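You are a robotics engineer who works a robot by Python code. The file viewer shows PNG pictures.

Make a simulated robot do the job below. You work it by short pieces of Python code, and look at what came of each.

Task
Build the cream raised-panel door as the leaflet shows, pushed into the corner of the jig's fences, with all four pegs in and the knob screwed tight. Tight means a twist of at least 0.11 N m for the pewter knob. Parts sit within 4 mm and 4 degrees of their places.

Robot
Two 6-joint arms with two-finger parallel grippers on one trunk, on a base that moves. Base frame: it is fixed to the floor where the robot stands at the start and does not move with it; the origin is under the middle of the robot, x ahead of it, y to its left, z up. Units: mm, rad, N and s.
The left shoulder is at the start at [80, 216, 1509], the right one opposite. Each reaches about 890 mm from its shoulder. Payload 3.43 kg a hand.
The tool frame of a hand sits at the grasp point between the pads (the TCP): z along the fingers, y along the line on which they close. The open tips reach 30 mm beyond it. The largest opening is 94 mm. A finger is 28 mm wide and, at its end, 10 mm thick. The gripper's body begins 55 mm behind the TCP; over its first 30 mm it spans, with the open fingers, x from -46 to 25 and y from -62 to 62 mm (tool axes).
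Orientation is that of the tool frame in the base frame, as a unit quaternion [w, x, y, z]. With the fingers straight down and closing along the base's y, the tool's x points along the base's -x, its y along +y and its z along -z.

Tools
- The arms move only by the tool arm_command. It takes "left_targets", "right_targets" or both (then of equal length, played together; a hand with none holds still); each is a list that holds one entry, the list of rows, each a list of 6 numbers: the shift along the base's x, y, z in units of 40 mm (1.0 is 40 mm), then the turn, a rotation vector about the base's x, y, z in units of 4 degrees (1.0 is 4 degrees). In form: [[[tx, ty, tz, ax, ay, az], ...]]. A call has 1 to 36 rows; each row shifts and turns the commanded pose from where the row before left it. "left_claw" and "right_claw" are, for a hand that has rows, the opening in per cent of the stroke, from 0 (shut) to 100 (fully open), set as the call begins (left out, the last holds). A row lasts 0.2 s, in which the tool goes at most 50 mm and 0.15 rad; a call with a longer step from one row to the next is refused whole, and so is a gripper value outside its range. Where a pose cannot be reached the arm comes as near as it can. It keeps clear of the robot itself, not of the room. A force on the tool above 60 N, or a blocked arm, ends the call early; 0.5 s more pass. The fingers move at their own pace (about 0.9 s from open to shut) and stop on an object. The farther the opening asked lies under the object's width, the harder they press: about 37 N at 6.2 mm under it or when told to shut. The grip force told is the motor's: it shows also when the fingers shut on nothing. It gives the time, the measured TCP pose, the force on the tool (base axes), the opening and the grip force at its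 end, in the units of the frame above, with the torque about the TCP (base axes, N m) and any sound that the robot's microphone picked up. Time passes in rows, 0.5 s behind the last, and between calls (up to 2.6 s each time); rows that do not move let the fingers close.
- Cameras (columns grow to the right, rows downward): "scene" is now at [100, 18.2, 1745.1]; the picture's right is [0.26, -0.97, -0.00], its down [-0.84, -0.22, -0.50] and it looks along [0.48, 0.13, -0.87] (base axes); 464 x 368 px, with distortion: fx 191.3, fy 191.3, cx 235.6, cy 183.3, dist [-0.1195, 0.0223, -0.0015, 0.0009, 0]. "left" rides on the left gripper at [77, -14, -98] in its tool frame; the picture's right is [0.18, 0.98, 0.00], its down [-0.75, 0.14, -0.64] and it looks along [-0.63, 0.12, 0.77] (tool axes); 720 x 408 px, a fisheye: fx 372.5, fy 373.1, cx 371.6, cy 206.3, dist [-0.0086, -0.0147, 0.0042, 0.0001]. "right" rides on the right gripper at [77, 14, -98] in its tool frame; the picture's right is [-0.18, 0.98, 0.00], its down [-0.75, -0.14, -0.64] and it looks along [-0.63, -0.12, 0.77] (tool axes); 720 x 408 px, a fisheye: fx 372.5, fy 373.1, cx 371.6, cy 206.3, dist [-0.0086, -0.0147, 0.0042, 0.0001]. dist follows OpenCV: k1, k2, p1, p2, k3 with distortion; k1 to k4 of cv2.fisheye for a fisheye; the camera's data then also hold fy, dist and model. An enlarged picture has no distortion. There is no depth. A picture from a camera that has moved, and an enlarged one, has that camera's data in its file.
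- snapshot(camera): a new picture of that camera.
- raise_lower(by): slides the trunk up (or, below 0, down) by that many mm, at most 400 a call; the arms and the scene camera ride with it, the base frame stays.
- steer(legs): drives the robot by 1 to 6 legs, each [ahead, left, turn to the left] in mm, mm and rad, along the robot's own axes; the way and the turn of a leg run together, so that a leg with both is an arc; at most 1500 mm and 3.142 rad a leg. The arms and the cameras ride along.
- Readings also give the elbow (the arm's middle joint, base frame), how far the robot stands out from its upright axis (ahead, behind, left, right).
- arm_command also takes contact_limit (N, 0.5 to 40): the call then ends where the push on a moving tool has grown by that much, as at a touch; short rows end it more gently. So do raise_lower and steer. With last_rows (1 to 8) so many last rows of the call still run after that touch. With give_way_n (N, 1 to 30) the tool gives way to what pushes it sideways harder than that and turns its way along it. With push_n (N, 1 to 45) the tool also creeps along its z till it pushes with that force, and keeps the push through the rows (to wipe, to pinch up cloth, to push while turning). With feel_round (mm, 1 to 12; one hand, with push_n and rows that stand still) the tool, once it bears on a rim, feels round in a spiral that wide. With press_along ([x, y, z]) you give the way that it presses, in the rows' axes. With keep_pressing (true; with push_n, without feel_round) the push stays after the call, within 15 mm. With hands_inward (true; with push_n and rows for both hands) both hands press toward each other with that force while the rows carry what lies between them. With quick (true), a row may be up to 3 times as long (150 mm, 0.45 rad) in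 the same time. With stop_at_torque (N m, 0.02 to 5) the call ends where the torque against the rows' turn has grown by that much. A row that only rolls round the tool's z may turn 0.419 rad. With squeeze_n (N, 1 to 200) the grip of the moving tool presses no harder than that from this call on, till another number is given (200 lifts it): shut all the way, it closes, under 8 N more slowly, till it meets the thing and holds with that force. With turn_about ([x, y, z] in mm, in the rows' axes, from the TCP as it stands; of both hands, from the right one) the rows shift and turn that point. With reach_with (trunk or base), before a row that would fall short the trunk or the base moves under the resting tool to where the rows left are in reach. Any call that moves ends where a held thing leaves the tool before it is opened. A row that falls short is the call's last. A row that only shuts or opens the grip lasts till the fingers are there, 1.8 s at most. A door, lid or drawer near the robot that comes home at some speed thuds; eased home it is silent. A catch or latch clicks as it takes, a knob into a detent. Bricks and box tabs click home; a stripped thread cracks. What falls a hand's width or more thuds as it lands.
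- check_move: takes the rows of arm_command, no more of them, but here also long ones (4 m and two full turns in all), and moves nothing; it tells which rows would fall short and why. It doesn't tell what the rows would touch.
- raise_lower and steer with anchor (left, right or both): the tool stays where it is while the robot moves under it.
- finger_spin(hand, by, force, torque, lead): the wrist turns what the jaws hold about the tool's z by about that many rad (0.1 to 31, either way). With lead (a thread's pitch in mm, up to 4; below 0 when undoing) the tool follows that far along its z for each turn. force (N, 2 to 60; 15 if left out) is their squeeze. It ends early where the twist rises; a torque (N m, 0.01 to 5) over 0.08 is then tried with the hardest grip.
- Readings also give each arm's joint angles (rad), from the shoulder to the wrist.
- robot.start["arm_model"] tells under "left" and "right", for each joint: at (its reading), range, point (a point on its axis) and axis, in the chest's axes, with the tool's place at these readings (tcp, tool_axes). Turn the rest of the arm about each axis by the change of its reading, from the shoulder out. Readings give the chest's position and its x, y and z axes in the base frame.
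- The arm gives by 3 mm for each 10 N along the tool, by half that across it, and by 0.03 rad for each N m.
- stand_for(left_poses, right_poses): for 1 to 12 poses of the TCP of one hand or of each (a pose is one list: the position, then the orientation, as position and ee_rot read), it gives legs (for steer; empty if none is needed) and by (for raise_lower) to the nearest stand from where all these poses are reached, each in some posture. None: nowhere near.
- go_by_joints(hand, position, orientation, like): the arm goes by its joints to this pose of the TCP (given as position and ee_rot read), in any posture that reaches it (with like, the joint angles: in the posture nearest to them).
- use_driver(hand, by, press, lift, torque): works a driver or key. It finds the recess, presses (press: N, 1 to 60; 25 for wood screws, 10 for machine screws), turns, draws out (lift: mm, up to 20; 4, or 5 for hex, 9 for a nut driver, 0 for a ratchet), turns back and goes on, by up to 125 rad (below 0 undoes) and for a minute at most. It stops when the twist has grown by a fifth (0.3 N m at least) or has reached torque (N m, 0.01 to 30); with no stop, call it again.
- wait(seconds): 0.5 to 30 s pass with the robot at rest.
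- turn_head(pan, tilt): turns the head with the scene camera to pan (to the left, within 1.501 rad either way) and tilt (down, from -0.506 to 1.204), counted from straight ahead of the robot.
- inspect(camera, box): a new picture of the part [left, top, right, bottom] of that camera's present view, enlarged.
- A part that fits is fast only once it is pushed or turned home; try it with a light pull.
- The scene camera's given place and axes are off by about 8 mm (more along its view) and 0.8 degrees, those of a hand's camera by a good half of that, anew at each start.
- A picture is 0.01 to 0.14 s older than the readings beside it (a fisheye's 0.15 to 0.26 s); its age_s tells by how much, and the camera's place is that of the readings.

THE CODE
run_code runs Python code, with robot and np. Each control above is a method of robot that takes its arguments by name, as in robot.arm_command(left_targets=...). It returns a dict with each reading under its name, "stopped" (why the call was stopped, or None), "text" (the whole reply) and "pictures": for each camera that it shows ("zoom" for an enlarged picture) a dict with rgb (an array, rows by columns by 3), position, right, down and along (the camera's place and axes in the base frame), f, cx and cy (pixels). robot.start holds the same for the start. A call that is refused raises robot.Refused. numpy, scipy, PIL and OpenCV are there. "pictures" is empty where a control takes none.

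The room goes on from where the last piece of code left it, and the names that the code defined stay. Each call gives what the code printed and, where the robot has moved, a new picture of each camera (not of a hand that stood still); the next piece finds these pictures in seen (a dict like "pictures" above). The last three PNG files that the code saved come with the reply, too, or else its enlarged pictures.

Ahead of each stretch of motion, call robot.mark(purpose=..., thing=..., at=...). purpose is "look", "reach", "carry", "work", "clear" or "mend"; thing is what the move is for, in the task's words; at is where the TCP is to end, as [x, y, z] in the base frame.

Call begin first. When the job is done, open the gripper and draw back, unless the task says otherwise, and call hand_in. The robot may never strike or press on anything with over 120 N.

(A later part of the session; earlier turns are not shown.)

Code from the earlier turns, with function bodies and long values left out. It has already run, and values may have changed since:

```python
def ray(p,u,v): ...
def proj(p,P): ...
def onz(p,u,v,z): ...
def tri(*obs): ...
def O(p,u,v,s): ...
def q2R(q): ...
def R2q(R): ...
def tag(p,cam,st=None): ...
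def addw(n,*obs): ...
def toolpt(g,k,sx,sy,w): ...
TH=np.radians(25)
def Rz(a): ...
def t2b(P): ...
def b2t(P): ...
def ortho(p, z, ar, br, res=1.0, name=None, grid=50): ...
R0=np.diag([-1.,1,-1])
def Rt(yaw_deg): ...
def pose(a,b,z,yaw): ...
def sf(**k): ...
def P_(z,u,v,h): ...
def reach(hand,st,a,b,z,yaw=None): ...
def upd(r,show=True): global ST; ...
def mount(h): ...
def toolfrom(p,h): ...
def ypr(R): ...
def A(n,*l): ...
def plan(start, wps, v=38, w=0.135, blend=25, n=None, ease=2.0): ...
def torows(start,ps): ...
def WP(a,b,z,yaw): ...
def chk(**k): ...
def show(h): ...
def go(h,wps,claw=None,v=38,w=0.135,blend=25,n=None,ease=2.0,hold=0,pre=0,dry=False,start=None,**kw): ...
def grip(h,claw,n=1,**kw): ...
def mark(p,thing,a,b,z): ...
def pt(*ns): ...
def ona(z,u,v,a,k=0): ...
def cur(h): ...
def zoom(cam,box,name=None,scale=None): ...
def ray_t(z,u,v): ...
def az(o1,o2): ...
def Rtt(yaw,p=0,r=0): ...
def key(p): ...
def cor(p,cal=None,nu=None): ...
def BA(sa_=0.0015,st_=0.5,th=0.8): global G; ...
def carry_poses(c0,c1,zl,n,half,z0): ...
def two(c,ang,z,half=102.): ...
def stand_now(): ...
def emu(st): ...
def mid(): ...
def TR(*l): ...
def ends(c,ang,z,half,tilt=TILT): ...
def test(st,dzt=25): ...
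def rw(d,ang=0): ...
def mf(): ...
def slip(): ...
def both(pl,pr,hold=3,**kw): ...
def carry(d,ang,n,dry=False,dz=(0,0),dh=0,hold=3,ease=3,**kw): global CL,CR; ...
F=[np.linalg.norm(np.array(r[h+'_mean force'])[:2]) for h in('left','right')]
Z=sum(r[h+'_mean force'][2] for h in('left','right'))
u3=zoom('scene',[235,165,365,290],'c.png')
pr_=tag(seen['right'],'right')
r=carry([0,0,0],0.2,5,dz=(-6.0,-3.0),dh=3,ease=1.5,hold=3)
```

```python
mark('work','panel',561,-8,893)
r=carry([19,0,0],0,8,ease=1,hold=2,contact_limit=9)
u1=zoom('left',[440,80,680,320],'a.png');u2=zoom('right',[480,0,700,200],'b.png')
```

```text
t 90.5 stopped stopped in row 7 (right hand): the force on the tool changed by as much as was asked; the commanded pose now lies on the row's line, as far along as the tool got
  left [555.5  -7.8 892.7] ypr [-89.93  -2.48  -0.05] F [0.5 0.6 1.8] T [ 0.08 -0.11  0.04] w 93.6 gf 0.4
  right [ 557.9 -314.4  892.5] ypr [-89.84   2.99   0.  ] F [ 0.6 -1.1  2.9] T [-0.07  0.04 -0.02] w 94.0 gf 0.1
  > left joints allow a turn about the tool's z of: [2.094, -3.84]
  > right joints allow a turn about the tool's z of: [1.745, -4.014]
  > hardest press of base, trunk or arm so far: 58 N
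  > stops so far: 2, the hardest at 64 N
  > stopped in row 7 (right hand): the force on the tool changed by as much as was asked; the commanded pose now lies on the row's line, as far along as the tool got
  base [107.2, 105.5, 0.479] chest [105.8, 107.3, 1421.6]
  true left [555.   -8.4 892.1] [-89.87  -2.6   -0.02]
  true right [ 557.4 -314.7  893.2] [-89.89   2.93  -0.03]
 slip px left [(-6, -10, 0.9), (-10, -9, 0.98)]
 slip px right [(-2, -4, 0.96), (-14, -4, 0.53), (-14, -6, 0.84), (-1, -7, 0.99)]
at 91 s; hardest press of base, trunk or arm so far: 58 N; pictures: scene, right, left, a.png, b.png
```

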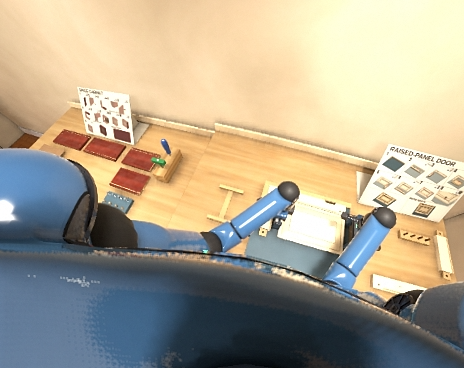

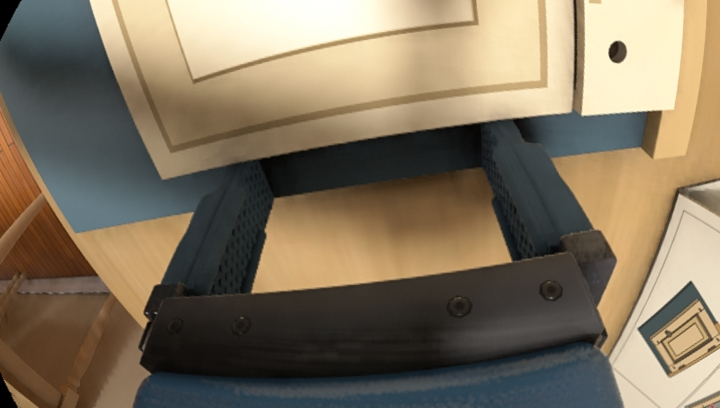

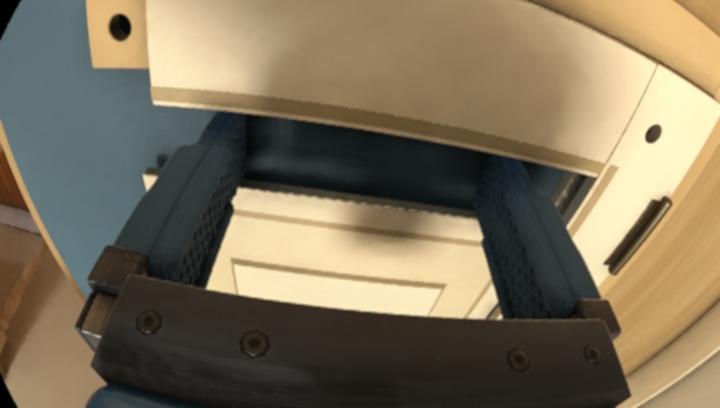

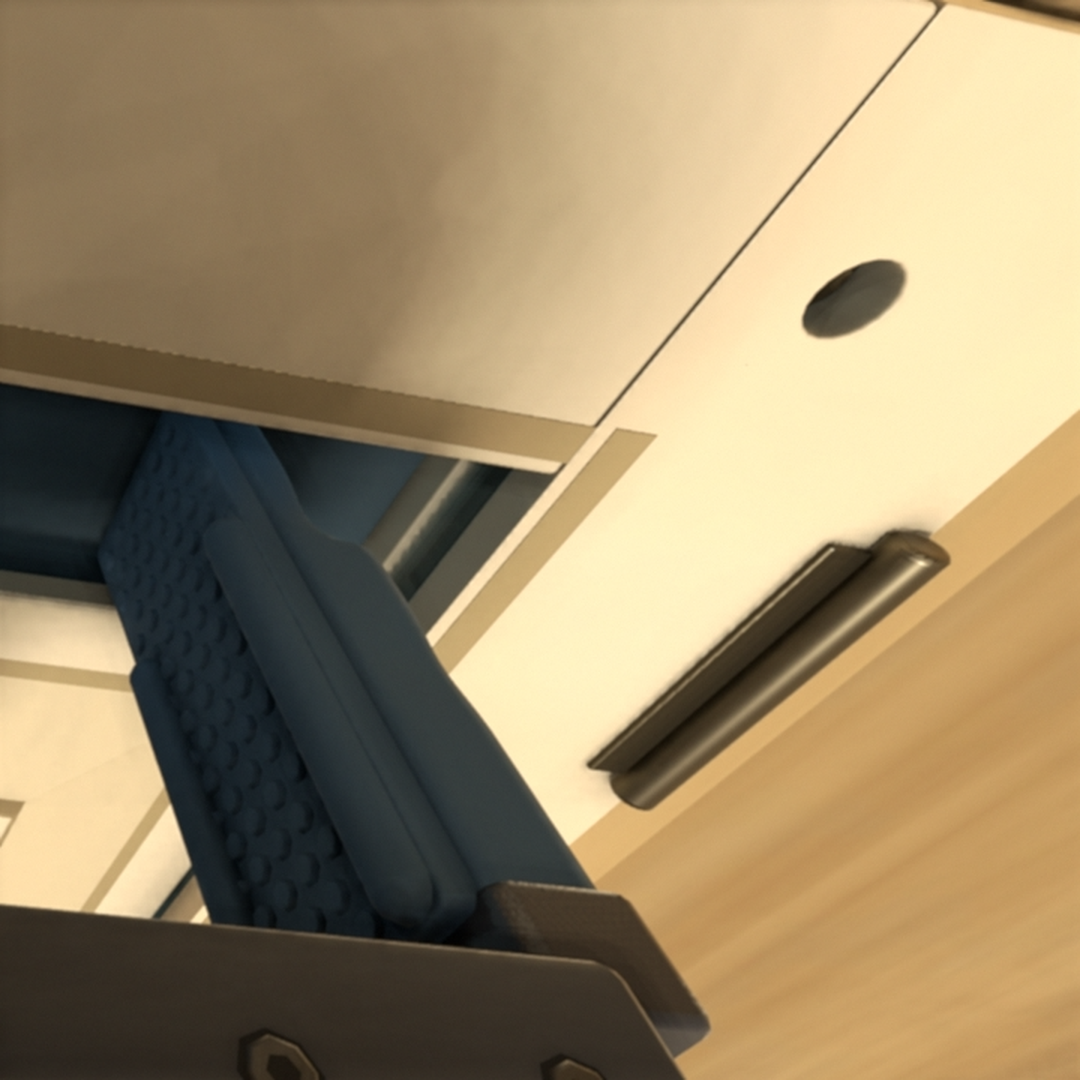

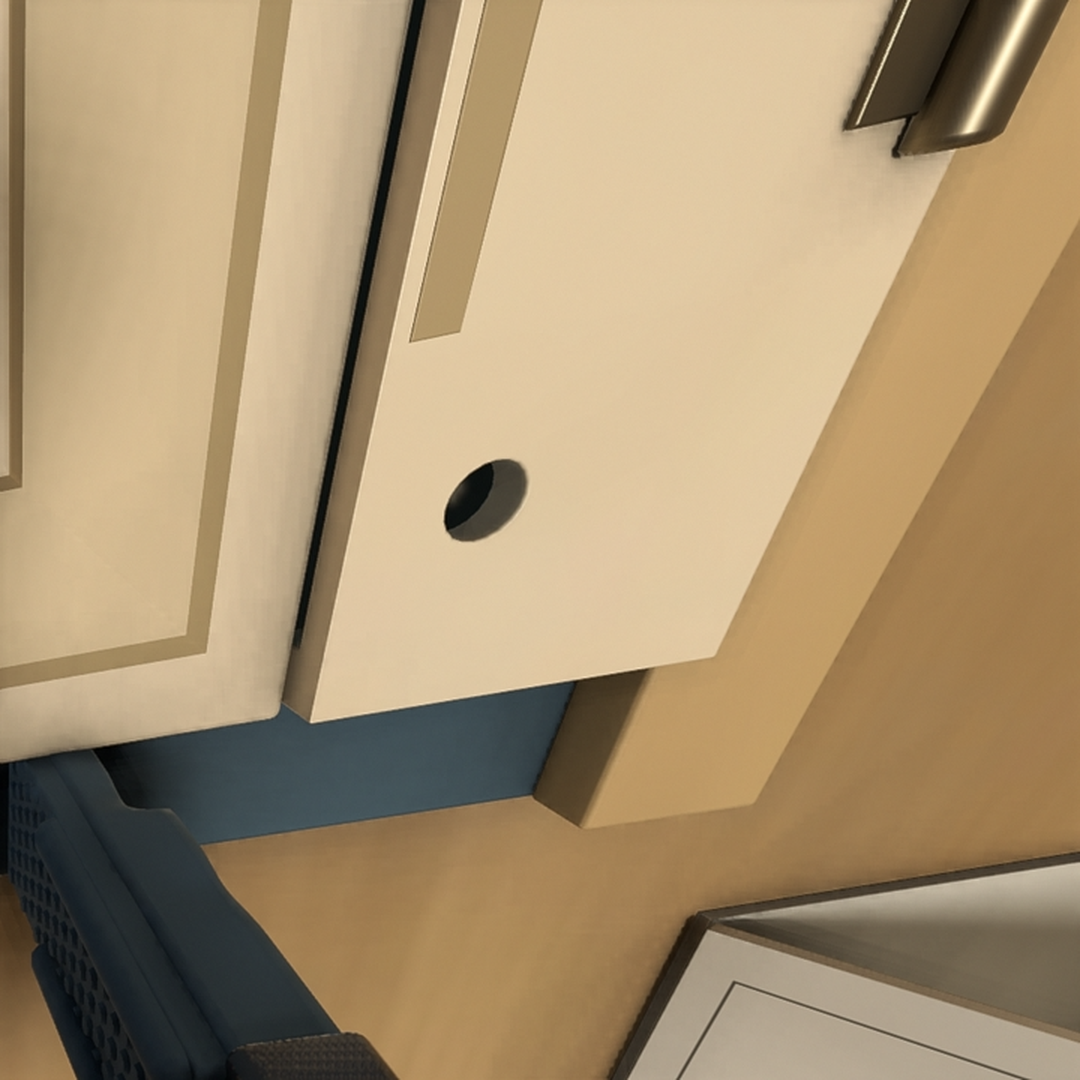

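```python
print('panel corner',P_(u2,279,714,873),'stile corner',P_(u2,311,723,879.2),P_(u2,485,500,879.2),P_(u1,854,299,879.2))
sL=cur('left');sR=cur('right');l=b2t(sL[0]);r0=b2t(sR[0])
pL=plan(sL,[(t2b(l+[0,2.5,1.5]),sL[1])],n=2,ease=.5)
pL+=plan(pL[-1],[(t2b([l[0],l[1]+3,935]),Rt(-90))],n=4,ease=1.2)
pL+=plan(pL[-1],[WP(450,345,948,-90)],v=42,ease=2)
pR=plan(sR,[(t2b(r0+[-3,-2,2.2]),Rtt(-90,1))],n=3,ease=.5);pR+=[pR[-1]]*(len(pL)-len(pR))
rL,rR=torows(sL,pL),torows(sR,pR)
c=chk(left_targets=[rL],right_targets=[rR])
if c['text'].startswith('every'):
    mark('clear','panel',450,345,948)
    r=upd(robot.arm_command(left_targets=[rL],right_targets=[rR]));show('right')
    mark('work','panel',554,-269,895.5)
    r=go('right',[(t2b([554,-275,895.5]),Rtt(-90,1))],n=9,ease=.5,contact_limit=6)
    u3=zoom('scene',[250,175,365,275],'c.png')
```

```text
panel corner [ 641.  -299.7  873. ] stile corner [ 642.2 -298.9  879.2] [ 657.2 -273.4  879.2] [655.1  36.7 879.2]
every row is in reach
t 94.3 stopped None
  left [449.2 345.  948.1] ypr [-89.99  -0.44  -0.26] F [0.3 0.2 0.3] T [ 0.01 -0.   -0.01] w 93.6 gf 0.1
  right [ 553.7 -317.9  893.5] ypr [-90.     1.34  -0.04] F [ 0.3 -0.   0.6] T [ 0.02 -0.03  0.  ] w 94.1 gf 0.0
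  > left joints allow a turn about the tool's z of: [1.047, -4.887]
  > right joints allow a turn about the tool's z of: [1.745, -4.014]
  > hardest press of base, trunk or arm so far: 58 N
  > stops so far: 2, the hardest at 64 N
  base [106.8, 105.3, 0.479] chest [105.7, 107.1, 1422.4]
  true right [ 553.7 -317.1  893.2] [-89.97   1.25   0.05]
t 96.5 stopped None
  left [449.6 344.8 948. ] ypr [-89.93  -0.34  -0.33] F [0.1 0.5 0.1] T [ 0.01 -0.    0.  ] w 93.6 gf 0.1
  right [ 553.3 -274.   895.3] ypr [-89.84   0.73   0.08] F [ 0.4 -1.6  0.1] T [-0.02  0.03 -0.03] w 94.1 gf 0.0
  > right joints allow a turn about the tool's z of: [1.745, -4.189]
  > hardest press of base, trunk or arm so far: 58 N
  > stops so far: 2, the hardest at 64 N
  base [106.8, 105.3, 0.479] chest [105.5, 107.1, 1422.4]
  true right [ 553.5 -273.4  895.7] [-89.93   0.6    0.09]
at 97 s; hardest press of base, trunk or arm so far: 58 N; pictures: scene, right, left, c.png
```

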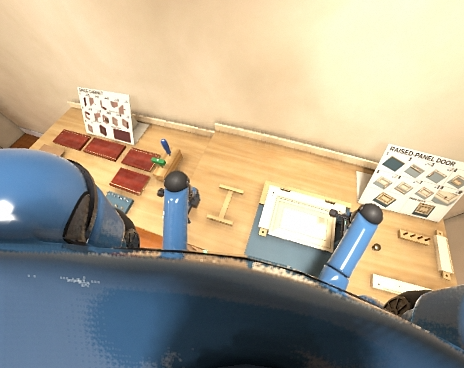

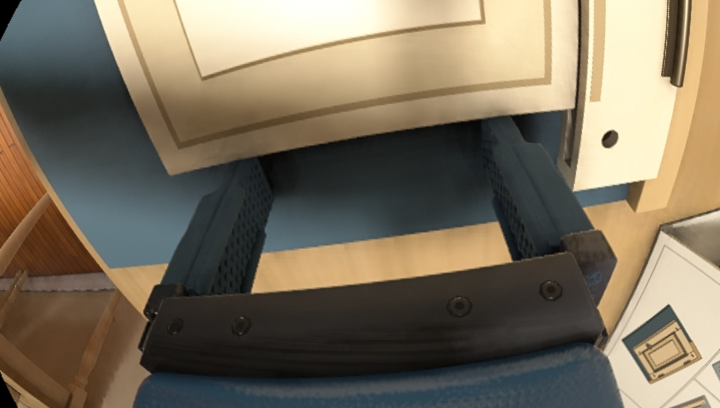

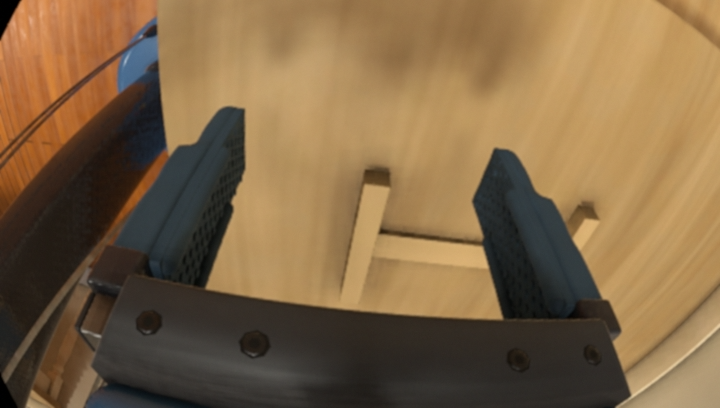

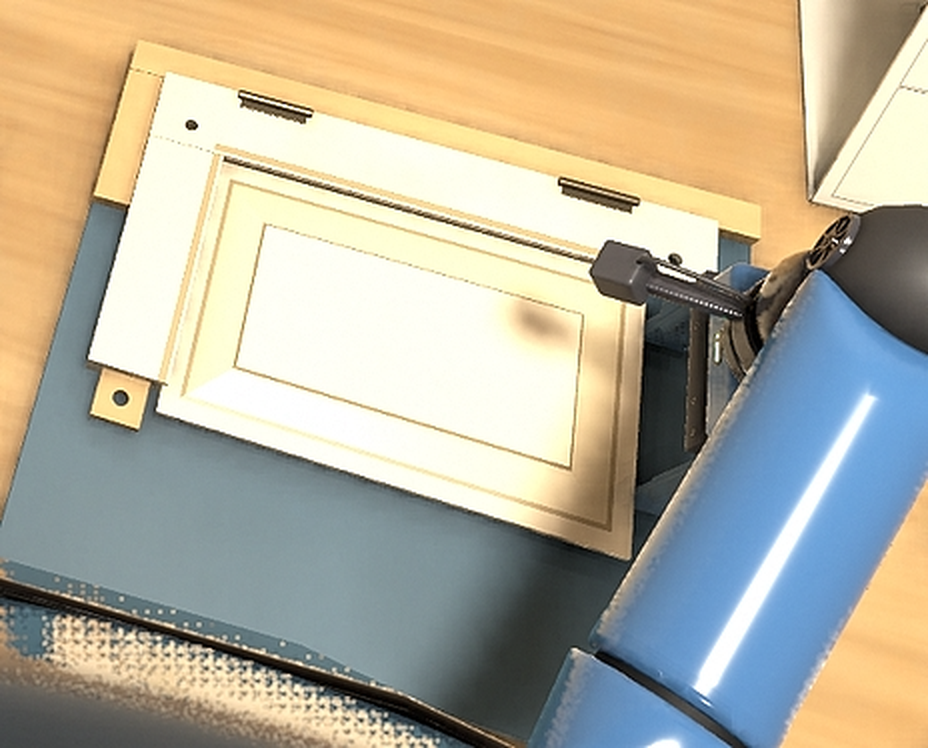

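```python
print([P_(u3,u,v,873) for u,v in((155,412),(628,559))],[P_(u3,u,v,879.2) for u,v in((89,358),(163,383),(191,125),(675,260))],[P_(u3,u,v,873) for u,v in((120,397),(137,431))])
u4=zoom('scene',[255,212,285,238],'a.png')
```

```text
[array([462.8,  17.4, 873. ]), array([ 463.7, -257.2,  873. ])] [array([480.7,  63.6, 879.2]), array([479.5,  17.3, 879.2]), array([655.2,  38.8, 879.2]), array([ 654.6, -271.7,  879.2])] [array([465.1,  39.6, 873. ]), array([448.4,  25. , 873. ])]
at 97 s; hardest press of base, trunk or arm so far: 58 N; pictures: a.png
```

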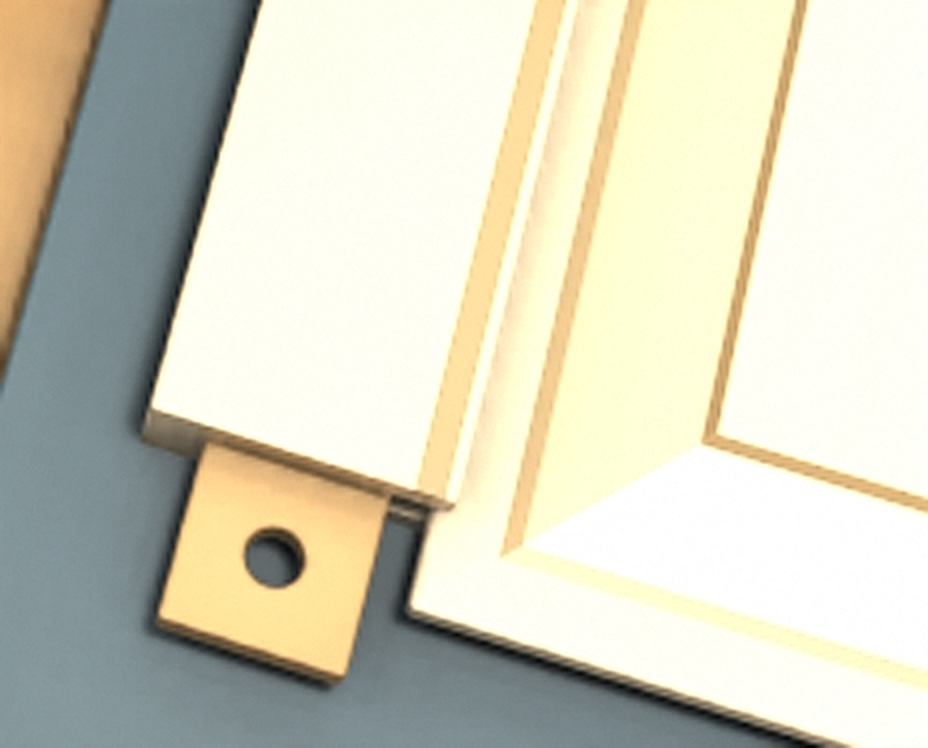

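```python
mark('work','panel',554,-269.5,895.5)
s=cur('right');t=b2t(s[0])
rows=[rw([0,1.4,0])]*3+[[0.]*6]+[rw([0,-4,0])]*2
e=(t2b(t+[0,-3.8,0]),s[1])
ps=plan(e,[WP(t[0],t[1]-5,926,-90)],n=3,ease=1)
ps+=plan(ps[-1],[WP(440,-117,924,0)],v=30,w=.14,ease=1.5)
ps+=plan(ps[-1],[WP(441,-117,896,0)],n=3,ease=1)
rows+=torows(e,ps);c=chk(right_targets=[rows])
if c['text'].startswith('every'):
    r=upd(robot.arm_command(right_targets=[rows]));show('right')
    mark('work','panel',459,-117,896)
    r=go('right',[(459.5,-117,896,0)],n=6,ease=.5,contact_limit=6)
    u3=zoom('scene',[250,175,365,275],'c.png');u2=zoom('right',[100,60,720,330],'b.png')
```

```text
every row is in reach
t 102.0 stopped None
  left [449.7 344.9 947.9] ypr [-89.93  -0.34  -0.33] F [ 0.5 -0.3  0.1] T [-0.01 -0.04  0.02] w 93.6 gf 0.1
  right [ 440.9 -118.2  896.3] ypr [-0.18  0.22  0.05] F [-0.5 -0.1 -0.6] T [-0.02 -0.01  0.01] w 94.1 gf 0.0
  > right joints allow a turn about the tool's z of: [2.793, -3.142]
  > hardest press of base, trunk or arm so far: 58 N
  > stops so far: 2, the hardest at 64 N
  base [106.8, 105.3, 0.479] chest [105.6, 107.2, 1422.4]
  true right [ 441.4 -117.4  895.8] [-0.16  0.16 -0.03]
t 103.6 stopped None
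  left [449.5 344.8 948. ] ypr [-89.93  -0.34  -0.33] F [-0.5  0.5 -0.7] T [-0.01  0.    0.  ] w 93.6 gf 0.0
  right [ 458.9 -117.   896.4] ypr [-0.18  0.22  0.05] F [-1.2 -0.7 -0.4] T [-0.01  0.   -0.06] w 94.1 gf 0.1
  > right joints allow a turn about the tool's z of: [2.793, -3.142]
  > hardest press of base, trunk or arm so far: 58 N
  > stops so far: 2, the hardest at 64 N
  base [106.8, 105.3, 0.479] chest [105.4, 107.1, 1422.4]
  true right [ 459.6 -116.2  896.4] [-0.13  0.13  0.01]
at 104 s; hardest press of base, trunk or arm so far: 58 N; pictures: scene, right, c.png, b.png
```

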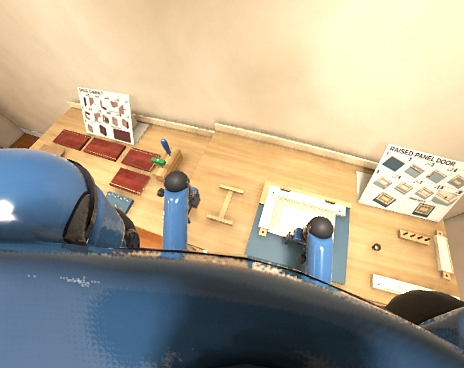

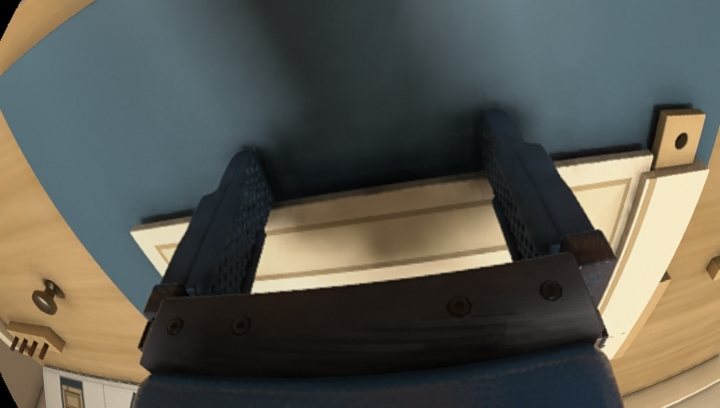

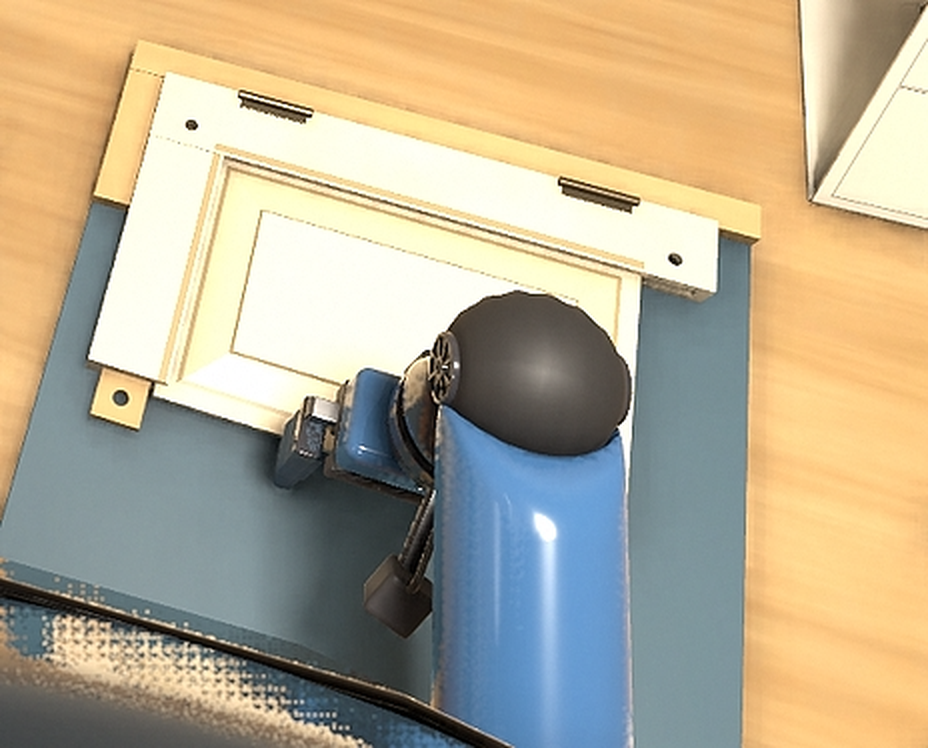

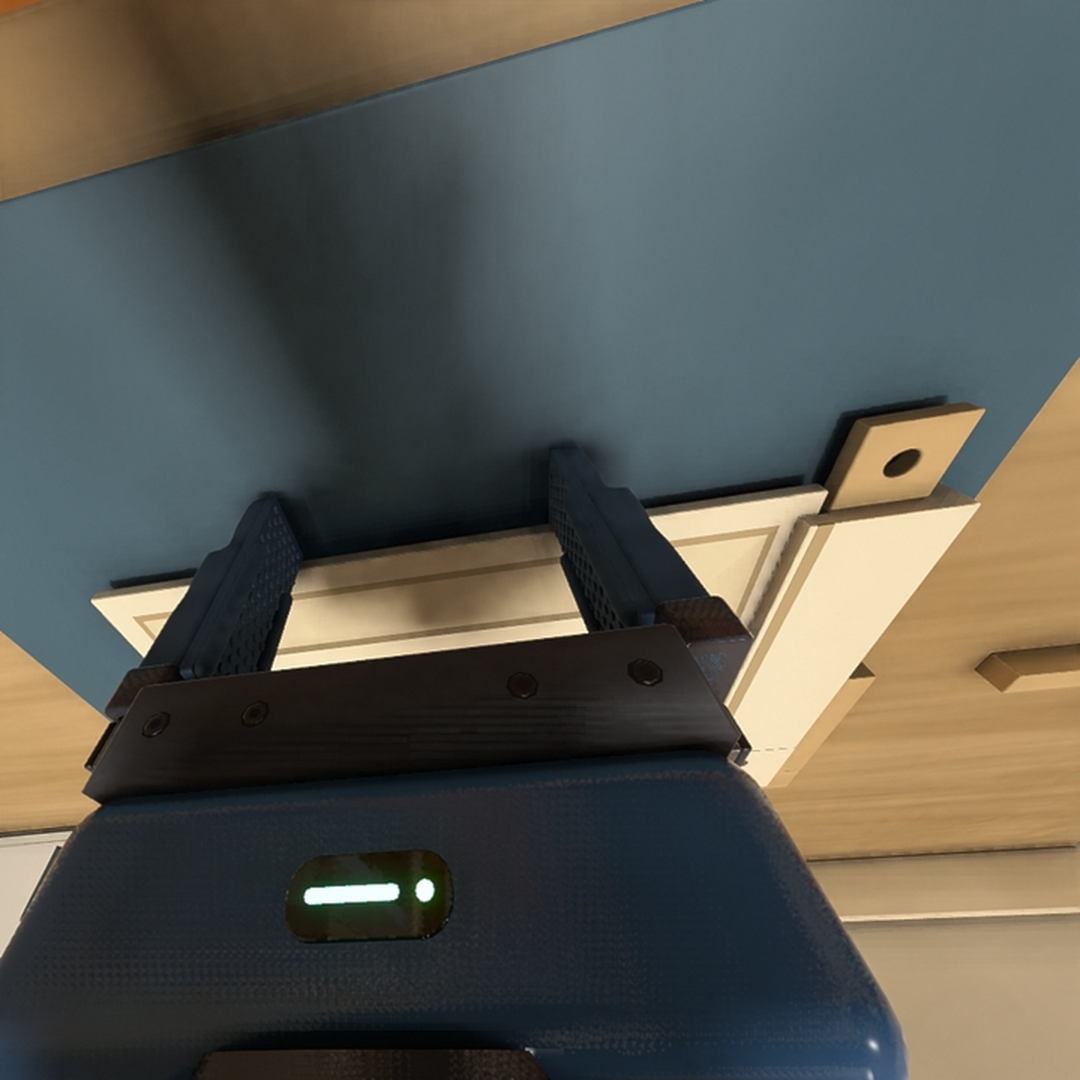

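```python
print([P_(u2,u,v,873) for u,v in((91,599),(829,490),(902,462))],[P_(u2,u,v,879.2) for u,v in((980,503),(800,523))],P_(u3,153,397,873),P_(u3,641,275,873))
sR=cur('right')
def test(st):
    E=emu(st)
    seqs={'rail':[(500,-400,930,0),(700,-774,930,0),(700,-774,883,-1.5),(690,-760,935,10),(560,-560,935,90),(421,-282,930,180),(421,-282,894,180),(457,-272,894,180),(450,-280,930,170),(400,-616,930,90),(400,-616,883,90),(420,-600,935,80),(520,-380,935,0),(440,-200,930,-70),(415,-117,925,-90),(415,-117,894,-90),(438,-117,894,-90),(390,-117,894,-90)],
    'pegs':[(635,-690,945,0),(635,-690,900,0),(656,-272,945,0),(656,38,945,0),(656,38,905,0),(560,38,945,0),(466,38,945,0),(466,38,905,0),(466,-272,945,0),(466,-272,905,0),(541,-451,940,0),(450,-200,945,0)]}
    for k,v in seqs.items():
        print(st,k,end=': ');chk(right_targets=[torows(sR,[WP(440,-130,930,0)]+[E(WP(*x)) for x in v])])
for st in((150,-140,8),(150,-160,10),(140,-130,5)): test(st)
```

```text
[array([ 473.8, -252.8,  873. ]), array([474.3,  21.4, 873. ]), array([467.6,  39.9, 873. ])] [array([483.8,  65.1, 879.2]), array([481.5,  11.1, 879.2])] [471.1  20.7 873. ] [ 640.9 -254.6  873. ]
(150, -140, 8) rail: right hand would fall short: row 4, 11, 12, 13, 14 (row 4: the arm is stretched; short by 42.0 mm and 0.017 rad; another posture of the arm reaches the last pose; with reach_with the robot looks for a place from which the rows are in reach)
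(150, -140, 8) pegs: every row is in reach
(150, -160, 10) rail: right hand would fall short: row 4, 11, 12, 13, 14 (row 4: the arm is stretched; short by 9.0 mm and 0.0 rad; another posture of the arm reaches the last pose; with reach_with the robot looks for a place from which the rows are in reach)
(150, -160, 10) pegs: every row is in reach
(140, -130, 5) rail: right hand would fall short: row 3, 4, 5, 11, 12, 13, 14 (row 3: the arm is stretched; short by 18.0 mm and 0.0 rad; another posture of the arm reaches the last pose; with reach_with the robot looks for a place from which the rows are in reach)
(140, -130, 5) pegs: every row is in reach
at 104 s; hardest press of base, trunk or arm so far: 58 N; pictures: scene
```

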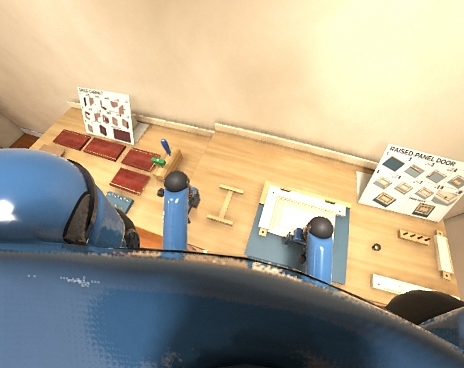

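```python
def test(st,which=None):
    E=emu(st)
    seqs={'rail':[(500,-400,930,0),(700,-774,930,0),(700,-774,883,-1.5),(690,-760,935,10),(560,-560,935,90),(500,-400,932,140),(421,-282,930,180),(421,-282,894,180),(457,-272,894,180)],
    'stileA':[(480,-400,930,60),(400,-616,930,90),(400,-616,883,90),(420,-600,935,80),(520,-500,935,40),(540,-380,935,0),(480,-200,930,-60),(415,-117,925,-90),(415,-117,894,-90),(438,-117,894,-90),(390,-117,894,-90)],
    'stileB':[(480,-400,930,-40),(400,-616,930,-90),(400,-616,883,-90),(420,-600,935,-80),(520,-500,935,-40),(540,-380,935,0),(480,-200,930,60),(415,-117,925,90),(415,-117,894,90),(438,-117,894,90),(390,-117,894,90),(410,-117,894,0)],
    'pegs':[(560,-400,945,0),(635,-690,945,0),(635,-690,900,0),(656,-272,945,0),(656,38,945,0),(656,38,905,0),(560,38,945,0),(466,38,945,0),(466,38,905,0),(466,-272,945,0),(466,-272,905,0),(541,-451,940,0),(450,-200,945,0)]}
    for k,v in seqs.items():
        if which and k not in which: continue
        r=robot.check_move(right_targets=[torows(sR,[WP(480,-130,930,0)]+[E(WP(*x)) for x in v])]);print(st,k,r['text'][:150])
for st in((160,-200,12),(150,-200,8),(150,-220,12)): test(st)
```

```text
(160, -200, 12) rail every row is in reach
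(160, -200, 12) stileA right hand would fall short: row 3, 4, 5, 6, 7 (row 3: the arm would meet the robot's body; short by 209.0 mm and 0.471 rad; another posture of the ar
(160, -200, 12) stileB right hand would fall short: row 3, 4, 5, 6, 7 (row 3: the arm would meet the robot's body; short by 208.0 mm and 0.803 rad; another posture of the ar
(160, -200, 12) pegs every row is in reach
(150, -200, 8) rail every row is in reach
(150, -200, 8) stileA right hand would fall short: row 3, 4, 5, 6 (row 3: the arm would meet the robot's body; short by 173.0 mm and 0.401 rad; another posture of the arm r
(150, -200, 8) stileB right hand would fall short: row 3, 4, 5, 6 (row 3: the arm would meet the robot's body; short by 171.0 mm and 0.646 rad; another posture of the arm r
(150, -200, 8) pegs every row is in reach
(150, -220, 12) rail every row is in reach
(150, -220, 12) stileA right hand would fall short: row 3, 4, 5, 6 (row 3: the arm would meet the robot's body; short by 185.0 mm and 0.419 rad; another posture of the arm r
(150, -220, 12) stileB right hand would fall short: row 3, 4, 5, 6 (row 3: the arm would meet the robot's body; short by 186.0 mm and 0.698 rad; another posture of the arm r
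(150, -220, 12) pegs every row is in reach
at 104 s; hardest press of base, trunk or arm so far: 58 N; pictures: scene
```

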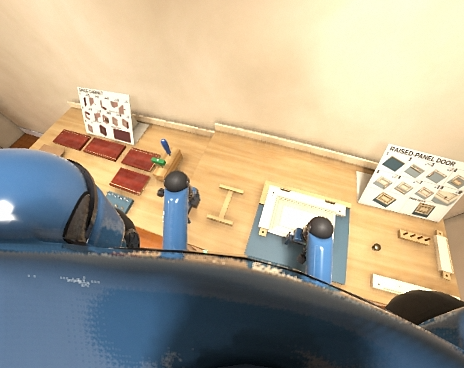

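```python
p0,h0=stand_now();SH=p0+Rz(h0)@[80,-216,0]
def pol(r_,az,z): return (SH+Rz(h0+np.radians(az))@[r_,0,0]+[0,0,z],Rz(h0+np.radians(az)*0.5)@R0)
def ok(r_,az,z):
    t=robot.check_move(right_targets=[torows(sR,[pol(380,0,930),pol(380,az/2,930),pol(380,az,930),pol(r_,az,z)])])['text'];return t.startswith('every')
for az_ in(-80,-70,-60,-50,-40,-30):
    print(az_,[(r_,int(ok(r_,az_,883)),int(ok(r_,az_,935))) for r_ in(220,260,290,320)])
for az_ in(50,55,60,65):
    print(az_,[(r_,int(ok(r_,az_,894)),int(ok(r_,az_,945))) for r_ in(260,320,380,460)])
```

```text
-80 [(220, 0, 0), (260, 0, 1), (290, 1, 1), (320, 1, 1)]
-70 [(220, 0, 0), (260, 0, 0), (290, 1, 1), (320, 1, 1)]
-60 [(220, 0, 0), (260, 0, 0), (290, 1, 1), (320, 1, 1)]
-50 [(220, 0, 0), (260, 0, 1), (290, 1, 1), (320, 1, 1)]
-40 [(220, 0, 0), (260, 1, 1), (290, 1, 1), (320, 1, 1)]
-30 [(220, 0, 0), (260, 1, 1), (290, 1, 1), (320, 1, 1)]
50 [(260, 1, 1), (320, 1, 1), (380, 1, 1), (460, 1, 1)]
55 [(260, 1, 1), (320, 1, 1), (380, 1, 1), (460, 1, 1)]
60 [(260, 0, 0), (320, 0, 0), (380, 0, 0), (460, 0, 0)]
65 [(260, 0, 0), (320, 0, 0), (380, 0, 0), (460, 0, 0)]
at 104 s; hardest press of base, trunk or arm so far: 58 N; pictures: scene
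```

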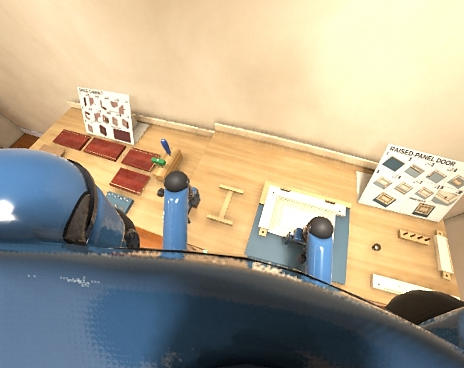

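```python
def test(st):
    E=emu(st)
    seqs={'rail':[(500,-400,930,0),(700,-774,930,0),(700,-774,883,-1.5),(690,-760,935,10),(560,-560,935,90),(500,-400,932,140),(421,-282,930,180),(421,-282,894,180),(457,-272,894,180)],
    'stileA':[(520,-400,930,60),(520,-560,930,90),(400,-645,930,90),(400,-645,883,90),(420,-640,935,80),(520,-540,935,40),(540,-380,935,0),(480,-200,930,-60),(415,-88,925,-90),(415,-88,894,-90),(438,-88,894,-90),(395,-117,894,-90)],
    'pegs':[(560,-400,945,0),(635,-690,945,0),(635,-690,900,0),(656,-272,945,0),(656,38,945,0),(656,38,905,0),(560,38,945,0),(466,38,945,0),(466,38,905,0),(466,-272,945,0),(466,-272,905,0),(541,-451,940,0),(450,-200,945,0)]}
    for k,v in seqs.items():
        r=robot.check_move(right_targets=[torows(sR,[WP(480,-130,930,0)]+[E(WP(*x)) for x in v])]);print(st,k,r['text'][:130])
for st in((140,-198,11),(135,-192,11),(145,-204,11),(145,-204,10)): test(st)
```

```text
(140, -198, 11) rail every row is in reach
(140, -198, 11) stileA every row is in reach
(140, -198, 11) pegs every row is in reach
(135, -192, 11) rail every row is in reach
(135, -192, 11) stileA every row is in reach
(135, -192, 11) pegs every row is in reach
(145, -204, 11) rail every row is in reach
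(145, -204, 11) stileA every row is in reach
(145, -204, 11) pegs every row is in reach
(145, -204, 10) rail every row is in reach
(145, -204, 10) stileA every row is in reach
(145, -204, 10) pegs every row is in reach
at 104 s; hardest press of base, trunk or arm so far: 58 N; pictures: scene
```

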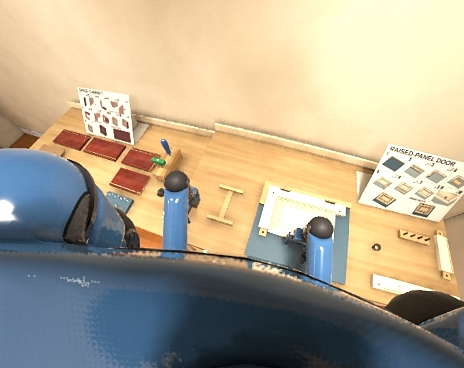

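```python
mark('clear','panel',452,-117,932)
s=cur('right');ps=plan(s,[WP(452,-117,897,0)],n=2,ease=.5);ps+=plan(ps[-1],[WP(452,-117,934,0)],n=3,ease=1)
r=upd(robot.arm_command(right_targets=[torows(s,ps)]),False)
mark('reach','right rail',700,-774,883)
p0,h0=stand_now();dh=TH+np.radians(11)-h0;d=Rz(-(h0+dh/2))@(t2b([142,-200,0])-p0);print(d,dh)
r=upd(robot.steer(legs=[[float(d[0]),float(d[1]),float(dh)]]));show('left');show('right')
print(b2t(stand_now()[0]),np.degrees(stand_now()[1]-TH))
u3=zoom('scene',[190,165,320,280],'c.png')
```

```text
[ -28.59965947 -248.66028017    0.        ] 0.14931853071795864
t 107.4 stopped None
  left [402.9 136.3 949.5] ypr [-81.21  -0.16  -0.3 ] F [-0.   0.4  0.2] T [ 0.04  0.01 -0.01] w 93.6 gf 0.1
  right [ 476.1 -320.3  933.3] ypr [8.72 0.22 0.07] F [-0.3 -0.9  0. ] T [ 0.    0.01 -0.04] w 94.1 gf 0.0
  > hardest press of base, trunk or arm so far: 58 N
  > stops so far: 2, the hardest at 64 N
  base [211.8, -119.9, 0.636] chest [213.7, -122.2, 1423.5]
  true left [403.1 137.1 948.5] [-81.09  -0.17  -0.23]
  true right [ 475.3 -320.6  933.4] [ 8.73  0.13 -0.  ]
[ 141.28405971 -198.1768515     0.        ] 11.440115770320357
at 107 s; hardest press of base, trunk or arm so far: 58 N; pictures: scene, right, left, c.png
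```

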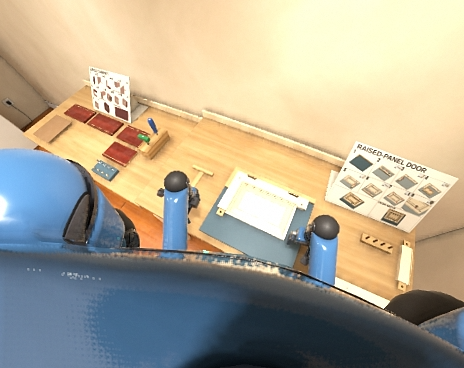

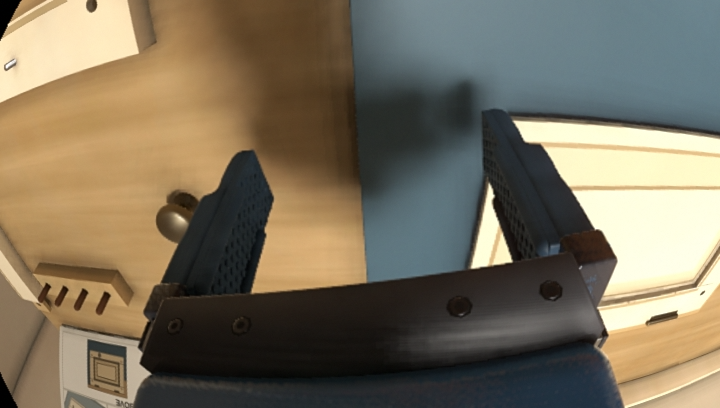

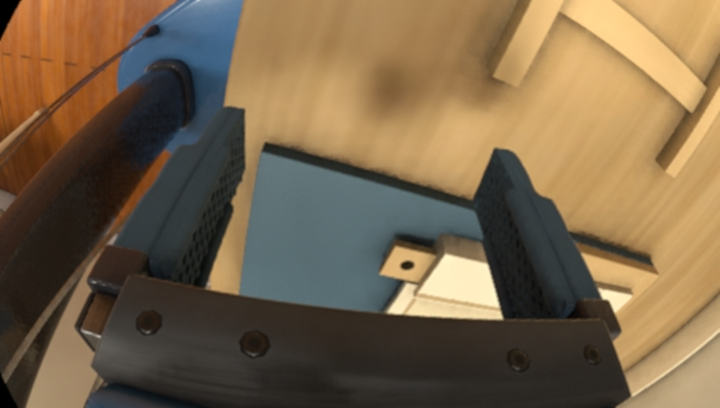

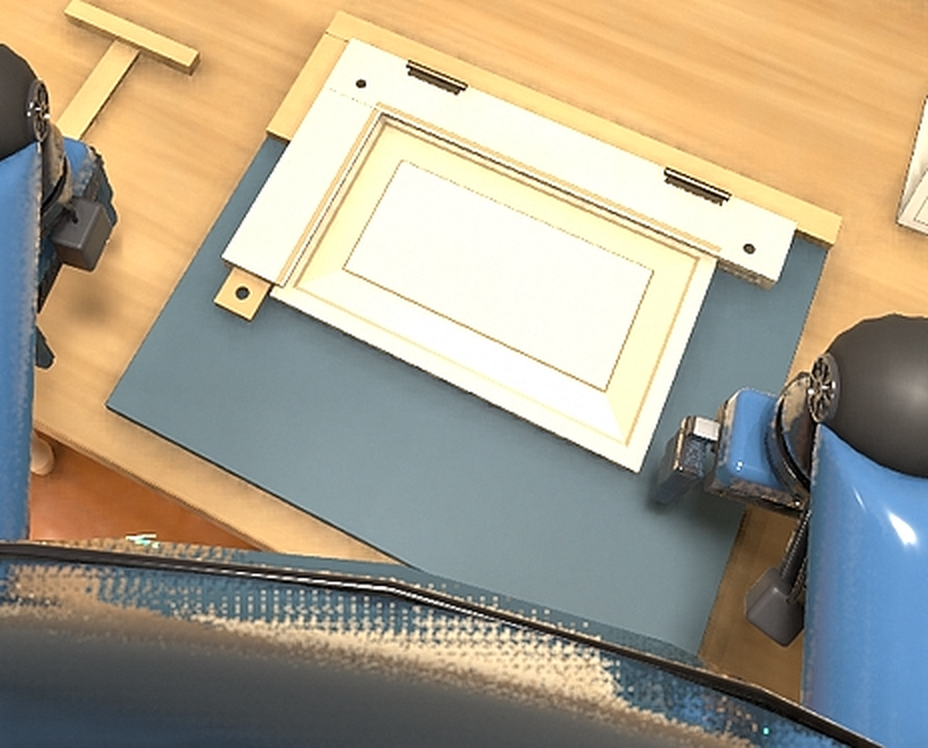

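```python
print([P_(u3,u,v,873) for u,v in((271,293),(639,472),(242,293))],[P_(u3,u,v,879.2) for u,v in((361,84),(749,248),(778,280),(796,222))])
k1=zoom('right',[130,165,220,255],'a.png')
k2=zoom('right',[0,0,160,110],'b.png')
mark('reach','right rail',700,-774,883.5)
s=cur('right')
ps=plan(s,[WP(640,-560,940,2),WP(700,-773.7,935,-1.5)],v=42,blend=100,ease=2)
ps+=plan(ps[-1],[WP(700,-773.7,908,-1.5)],n=3,ease=1)
r=upd(robot.arm_command(right_targets=[torows(s,ps)],right_claw=54));show('right')
k3=zoom('right',[220,0,520,310],'c.png')
```

```text
[array([473.5,  20.8, 873. ]), array([ 472.2, -255. ,  873. ]), array([464.3,  39.3, 873. ])] [array([654.5,  38.6, 879.2]), array([ 655.5, -271.3,  879.2]), array([ 640.9, -296.9,  879.2]), array([ 690.5, -295.6,  879.2])]
t 111.5 stopped None
  left [402.7 136.6 947.8] ypr [-81.21  -0.26  -0.25] F [-0.6 -0.1 -0.5] T [-0.01 -0.03  0.01] w 93.6 gf 0.1
  right [ 702.1 -773.5  909. ] ypr [-1.57  0.09  0.14] F [-0.5  0.2 -0.1] T [-0.    0.01 -0.01] w 50.8 gf 0.1
  > right joints allow a turn about the tool's z of: [3.665, -2.269]
  > hardest press of base, trunk or arm so far: 58 N
  > stops so far: 2, the hardest at 64 N
  base [211.8, -119.8, 0.636] chest [213.2, -120.1, 1423.4]
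  true right [ 700.8 -773.6  909.2] [-1.59  0.06  0.14]
at 111 s; hardest press of base, trunk or arm so far: 58 N; pictures: scene, right, a.png, b.png, c.png
```

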